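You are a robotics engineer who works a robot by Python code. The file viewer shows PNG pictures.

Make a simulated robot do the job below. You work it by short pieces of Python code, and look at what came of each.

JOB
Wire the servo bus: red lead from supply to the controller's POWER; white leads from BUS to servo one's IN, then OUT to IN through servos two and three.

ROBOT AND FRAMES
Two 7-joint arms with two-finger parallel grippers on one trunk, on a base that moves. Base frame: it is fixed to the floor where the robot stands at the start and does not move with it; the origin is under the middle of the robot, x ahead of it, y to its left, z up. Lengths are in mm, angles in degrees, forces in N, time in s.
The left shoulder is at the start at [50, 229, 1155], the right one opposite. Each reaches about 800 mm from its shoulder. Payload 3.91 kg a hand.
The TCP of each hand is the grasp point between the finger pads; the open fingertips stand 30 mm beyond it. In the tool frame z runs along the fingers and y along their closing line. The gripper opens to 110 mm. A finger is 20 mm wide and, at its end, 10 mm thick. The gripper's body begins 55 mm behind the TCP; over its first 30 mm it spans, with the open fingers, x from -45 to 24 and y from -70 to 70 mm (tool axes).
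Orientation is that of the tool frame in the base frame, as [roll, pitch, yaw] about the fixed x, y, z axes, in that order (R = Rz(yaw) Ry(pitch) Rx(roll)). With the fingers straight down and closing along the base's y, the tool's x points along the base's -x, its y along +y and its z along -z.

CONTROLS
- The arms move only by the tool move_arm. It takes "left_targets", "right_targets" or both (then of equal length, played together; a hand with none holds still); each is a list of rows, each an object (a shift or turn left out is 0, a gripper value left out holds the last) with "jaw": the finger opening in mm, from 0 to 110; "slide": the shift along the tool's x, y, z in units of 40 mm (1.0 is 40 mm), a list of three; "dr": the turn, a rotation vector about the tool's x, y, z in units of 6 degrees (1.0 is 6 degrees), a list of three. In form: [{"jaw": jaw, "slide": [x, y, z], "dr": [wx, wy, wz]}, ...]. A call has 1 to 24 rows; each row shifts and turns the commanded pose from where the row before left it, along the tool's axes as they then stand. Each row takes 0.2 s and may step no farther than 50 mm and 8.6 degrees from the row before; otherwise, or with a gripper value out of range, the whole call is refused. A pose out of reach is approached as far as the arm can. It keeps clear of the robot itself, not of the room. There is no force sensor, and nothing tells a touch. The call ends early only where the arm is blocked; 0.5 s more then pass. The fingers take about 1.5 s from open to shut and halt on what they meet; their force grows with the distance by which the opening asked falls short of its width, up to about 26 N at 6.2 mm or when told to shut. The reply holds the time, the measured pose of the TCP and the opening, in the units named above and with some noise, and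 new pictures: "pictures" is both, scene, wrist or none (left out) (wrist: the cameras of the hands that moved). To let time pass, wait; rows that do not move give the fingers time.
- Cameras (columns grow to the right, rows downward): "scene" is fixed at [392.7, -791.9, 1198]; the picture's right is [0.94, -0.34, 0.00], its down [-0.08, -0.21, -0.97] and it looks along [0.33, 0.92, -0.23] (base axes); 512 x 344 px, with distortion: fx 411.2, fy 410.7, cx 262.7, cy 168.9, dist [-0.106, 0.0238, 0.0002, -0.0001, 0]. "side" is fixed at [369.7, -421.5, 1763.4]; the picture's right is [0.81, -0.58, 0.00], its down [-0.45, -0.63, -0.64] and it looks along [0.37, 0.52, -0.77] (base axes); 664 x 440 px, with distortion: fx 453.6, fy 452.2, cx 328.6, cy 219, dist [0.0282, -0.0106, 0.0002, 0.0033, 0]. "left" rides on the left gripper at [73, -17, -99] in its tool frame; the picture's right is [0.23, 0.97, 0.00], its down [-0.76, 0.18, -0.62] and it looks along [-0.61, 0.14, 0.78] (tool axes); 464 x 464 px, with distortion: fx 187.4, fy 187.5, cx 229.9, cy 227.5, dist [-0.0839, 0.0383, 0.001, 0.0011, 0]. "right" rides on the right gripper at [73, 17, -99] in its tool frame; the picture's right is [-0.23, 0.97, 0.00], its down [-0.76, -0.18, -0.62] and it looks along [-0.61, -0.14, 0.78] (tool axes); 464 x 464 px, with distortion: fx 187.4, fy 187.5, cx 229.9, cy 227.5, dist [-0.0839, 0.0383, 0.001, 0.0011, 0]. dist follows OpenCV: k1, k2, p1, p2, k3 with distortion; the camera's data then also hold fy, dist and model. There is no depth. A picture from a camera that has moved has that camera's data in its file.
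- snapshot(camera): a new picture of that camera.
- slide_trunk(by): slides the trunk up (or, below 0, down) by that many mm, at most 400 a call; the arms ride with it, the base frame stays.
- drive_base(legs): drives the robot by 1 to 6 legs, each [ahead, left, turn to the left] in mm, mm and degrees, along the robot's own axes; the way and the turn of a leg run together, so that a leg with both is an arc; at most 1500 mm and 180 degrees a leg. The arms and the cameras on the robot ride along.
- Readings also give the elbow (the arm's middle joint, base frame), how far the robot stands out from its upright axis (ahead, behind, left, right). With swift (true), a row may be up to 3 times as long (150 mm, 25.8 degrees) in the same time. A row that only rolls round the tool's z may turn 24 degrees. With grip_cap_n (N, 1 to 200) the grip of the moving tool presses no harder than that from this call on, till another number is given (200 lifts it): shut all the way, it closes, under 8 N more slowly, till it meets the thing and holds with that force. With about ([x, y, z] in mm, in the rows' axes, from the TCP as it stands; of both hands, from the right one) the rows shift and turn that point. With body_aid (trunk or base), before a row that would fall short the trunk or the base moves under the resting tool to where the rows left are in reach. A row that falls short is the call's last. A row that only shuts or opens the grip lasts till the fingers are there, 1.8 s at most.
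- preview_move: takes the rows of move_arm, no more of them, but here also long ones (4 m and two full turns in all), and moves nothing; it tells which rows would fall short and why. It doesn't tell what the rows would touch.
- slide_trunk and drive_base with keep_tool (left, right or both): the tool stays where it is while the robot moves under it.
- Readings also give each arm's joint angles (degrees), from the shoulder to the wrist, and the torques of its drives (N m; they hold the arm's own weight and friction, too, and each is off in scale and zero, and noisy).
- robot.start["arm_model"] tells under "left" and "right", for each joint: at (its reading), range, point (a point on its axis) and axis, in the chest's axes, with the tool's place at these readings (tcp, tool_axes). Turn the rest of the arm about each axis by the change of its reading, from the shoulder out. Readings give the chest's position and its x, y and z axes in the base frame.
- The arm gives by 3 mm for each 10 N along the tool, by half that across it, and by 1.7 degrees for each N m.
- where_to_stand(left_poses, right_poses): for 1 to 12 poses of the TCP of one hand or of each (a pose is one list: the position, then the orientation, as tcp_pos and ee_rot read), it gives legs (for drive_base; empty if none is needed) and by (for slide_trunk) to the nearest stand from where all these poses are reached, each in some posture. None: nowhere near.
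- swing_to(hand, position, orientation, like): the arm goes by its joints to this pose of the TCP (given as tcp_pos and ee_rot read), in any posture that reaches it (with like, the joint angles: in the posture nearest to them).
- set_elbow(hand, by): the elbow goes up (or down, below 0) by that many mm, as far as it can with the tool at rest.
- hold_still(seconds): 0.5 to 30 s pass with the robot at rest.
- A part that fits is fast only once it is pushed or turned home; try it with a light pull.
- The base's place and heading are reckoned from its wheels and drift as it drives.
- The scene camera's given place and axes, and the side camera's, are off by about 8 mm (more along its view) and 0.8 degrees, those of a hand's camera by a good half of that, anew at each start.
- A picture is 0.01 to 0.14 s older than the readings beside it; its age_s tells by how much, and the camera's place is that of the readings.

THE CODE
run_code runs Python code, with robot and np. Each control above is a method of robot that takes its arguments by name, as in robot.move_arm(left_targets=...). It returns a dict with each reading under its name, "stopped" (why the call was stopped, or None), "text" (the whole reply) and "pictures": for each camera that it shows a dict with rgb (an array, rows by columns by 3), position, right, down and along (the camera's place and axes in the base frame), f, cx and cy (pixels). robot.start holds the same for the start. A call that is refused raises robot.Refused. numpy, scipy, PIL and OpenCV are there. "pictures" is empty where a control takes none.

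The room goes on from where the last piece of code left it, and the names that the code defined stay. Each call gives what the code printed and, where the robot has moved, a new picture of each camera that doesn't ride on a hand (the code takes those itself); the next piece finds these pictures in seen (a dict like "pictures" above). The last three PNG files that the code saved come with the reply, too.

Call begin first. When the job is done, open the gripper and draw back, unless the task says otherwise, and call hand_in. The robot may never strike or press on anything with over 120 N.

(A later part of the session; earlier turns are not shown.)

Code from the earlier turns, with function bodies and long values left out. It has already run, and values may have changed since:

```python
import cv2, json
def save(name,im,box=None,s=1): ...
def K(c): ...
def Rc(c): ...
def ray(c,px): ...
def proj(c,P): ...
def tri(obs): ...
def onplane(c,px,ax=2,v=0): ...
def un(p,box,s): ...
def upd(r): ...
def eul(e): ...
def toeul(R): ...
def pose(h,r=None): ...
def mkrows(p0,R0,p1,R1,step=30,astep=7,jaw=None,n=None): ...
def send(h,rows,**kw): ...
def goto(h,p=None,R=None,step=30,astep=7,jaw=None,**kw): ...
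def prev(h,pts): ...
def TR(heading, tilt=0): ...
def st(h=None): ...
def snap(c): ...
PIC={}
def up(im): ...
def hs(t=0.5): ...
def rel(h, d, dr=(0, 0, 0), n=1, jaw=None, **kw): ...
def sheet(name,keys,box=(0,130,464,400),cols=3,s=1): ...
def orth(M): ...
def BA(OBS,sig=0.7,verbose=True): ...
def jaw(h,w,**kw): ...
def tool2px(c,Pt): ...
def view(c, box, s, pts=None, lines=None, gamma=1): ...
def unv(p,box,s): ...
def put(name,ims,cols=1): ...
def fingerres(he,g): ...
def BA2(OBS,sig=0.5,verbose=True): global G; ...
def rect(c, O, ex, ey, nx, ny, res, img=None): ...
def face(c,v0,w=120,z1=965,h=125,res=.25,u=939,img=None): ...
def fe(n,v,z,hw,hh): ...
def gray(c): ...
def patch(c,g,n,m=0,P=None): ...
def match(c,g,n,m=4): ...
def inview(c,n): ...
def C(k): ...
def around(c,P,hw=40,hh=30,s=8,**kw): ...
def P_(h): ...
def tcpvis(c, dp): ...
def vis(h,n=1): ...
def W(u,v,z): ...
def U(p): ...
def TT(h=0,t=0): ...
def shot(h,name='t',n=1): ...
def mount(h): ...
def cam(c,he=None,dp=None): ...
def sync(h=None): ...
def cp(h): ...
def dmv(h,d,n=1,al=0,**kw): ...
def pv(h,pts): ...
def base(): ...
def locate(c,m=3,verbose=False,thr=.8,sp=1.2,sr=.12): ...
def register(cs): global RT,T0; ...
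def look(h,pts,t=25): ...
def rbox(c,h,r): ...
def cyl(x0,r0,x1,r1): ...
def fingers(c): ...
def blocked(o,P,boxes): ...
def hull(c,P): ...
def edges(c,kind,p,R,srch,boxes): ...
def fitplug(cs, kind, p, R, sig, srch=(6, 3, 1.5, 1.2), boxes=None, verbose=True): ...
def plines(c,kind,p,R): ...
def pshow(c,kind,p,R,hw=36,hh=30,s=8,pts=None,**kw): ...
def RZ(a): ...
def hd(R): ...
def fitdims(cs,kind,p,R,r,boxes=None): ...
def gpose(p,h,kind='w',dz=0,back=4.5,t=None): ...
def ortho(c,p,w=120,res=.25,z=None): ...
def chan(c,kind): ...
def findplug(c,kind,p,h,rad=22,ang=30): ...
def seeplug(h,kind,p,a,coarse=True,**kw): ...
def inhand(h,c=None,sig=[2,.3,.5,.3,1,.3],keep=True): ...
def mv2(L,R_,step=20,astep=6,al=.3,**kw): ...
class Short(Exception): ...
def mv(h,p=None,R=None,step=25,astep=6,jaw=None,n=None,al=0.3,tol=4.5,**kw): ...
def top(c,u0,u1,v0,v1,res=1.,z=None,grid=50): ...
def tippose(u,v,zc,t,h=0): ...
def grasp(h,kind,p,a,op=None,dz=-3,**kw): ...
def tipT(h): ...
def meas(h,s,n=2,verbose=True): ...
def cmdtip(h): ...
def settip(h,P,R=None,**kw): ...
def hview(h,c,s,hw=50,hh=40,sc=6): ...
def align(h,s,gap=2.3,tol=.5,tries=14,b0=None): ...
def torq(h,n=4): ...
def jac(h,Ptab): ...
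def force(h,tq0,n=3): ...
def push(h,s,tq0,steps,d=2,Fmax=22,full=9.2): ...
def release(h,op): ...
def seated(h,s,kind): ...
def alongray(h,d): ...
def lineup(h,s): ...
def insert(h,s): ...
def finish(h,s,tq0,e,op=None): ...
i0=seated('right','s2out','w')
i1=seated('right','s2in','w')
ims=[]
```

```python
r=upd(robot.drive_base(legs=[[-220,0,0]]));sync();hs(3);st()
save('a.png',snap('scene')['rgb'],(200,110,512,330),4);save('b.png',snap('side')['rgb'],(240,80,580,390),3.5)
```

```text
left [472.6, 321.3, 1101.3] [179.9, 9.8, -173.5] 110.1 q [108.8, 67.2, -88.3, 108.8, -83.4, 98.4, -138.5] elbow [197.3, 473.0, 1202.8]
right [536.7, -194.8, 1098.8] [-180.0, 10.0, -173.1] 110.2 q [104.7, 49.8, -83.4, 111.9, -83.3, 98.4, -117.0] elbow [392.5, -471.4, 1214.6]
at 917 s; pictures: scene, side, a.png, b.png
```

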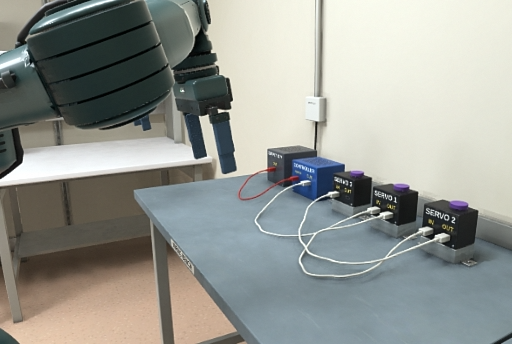

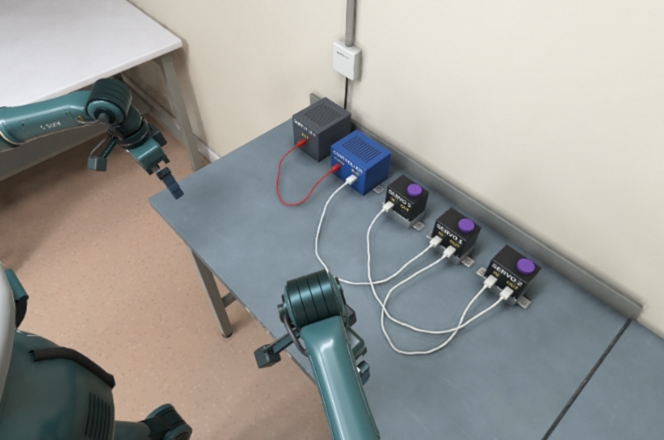

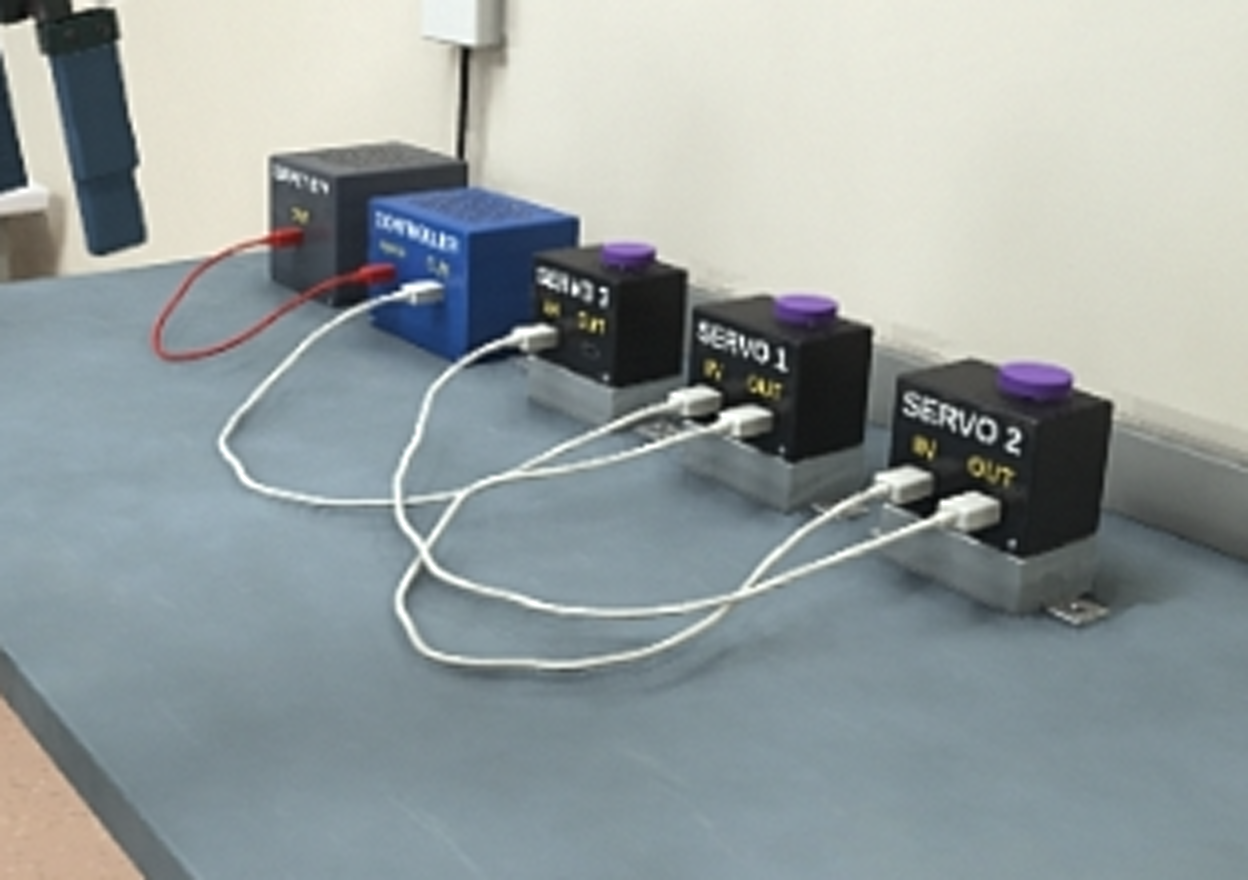

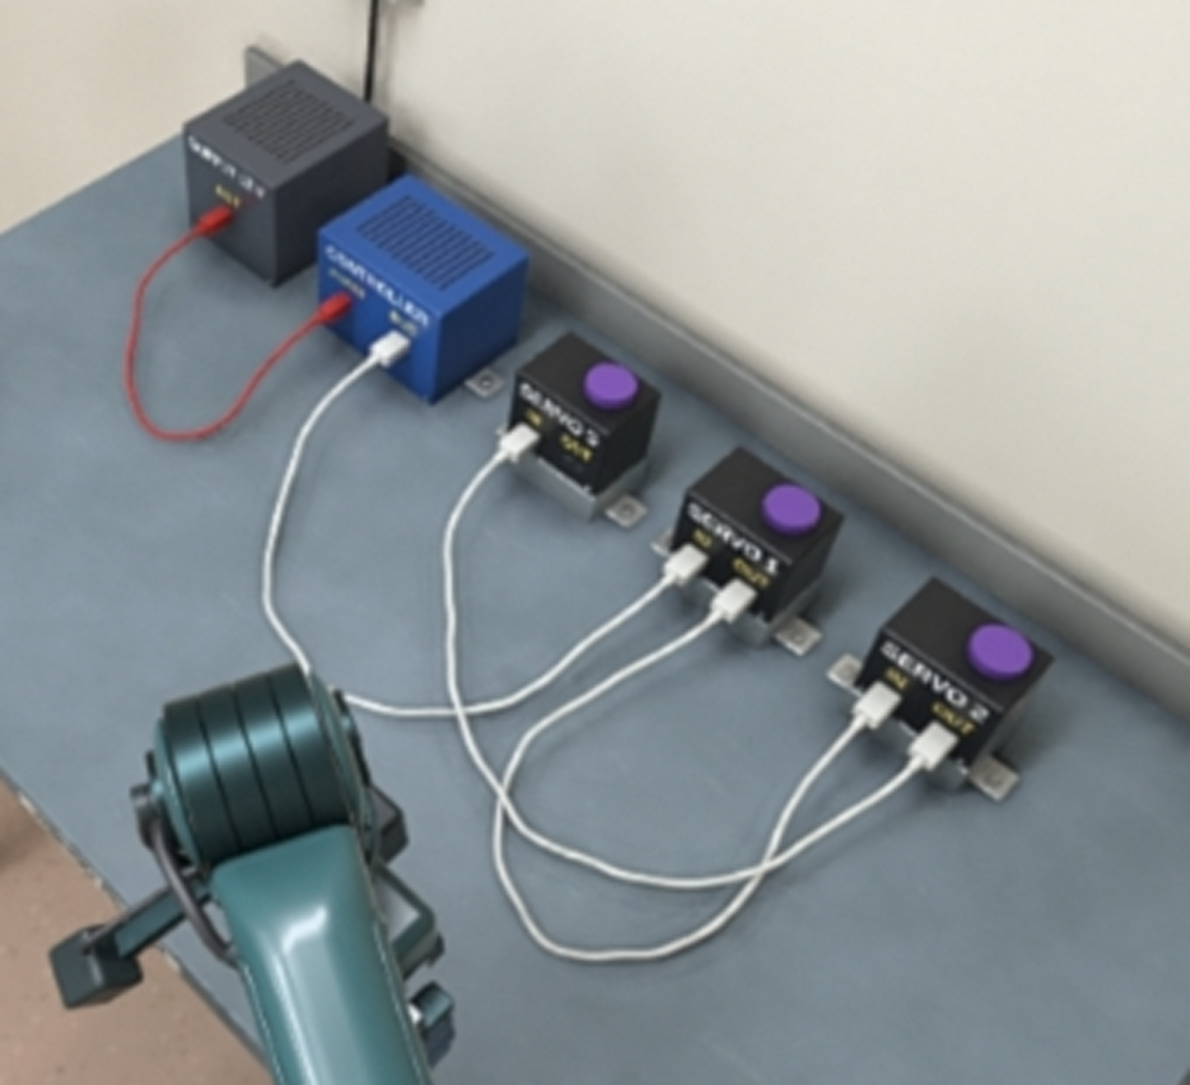

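Request:
hand_in()

```text
Handed in.
```

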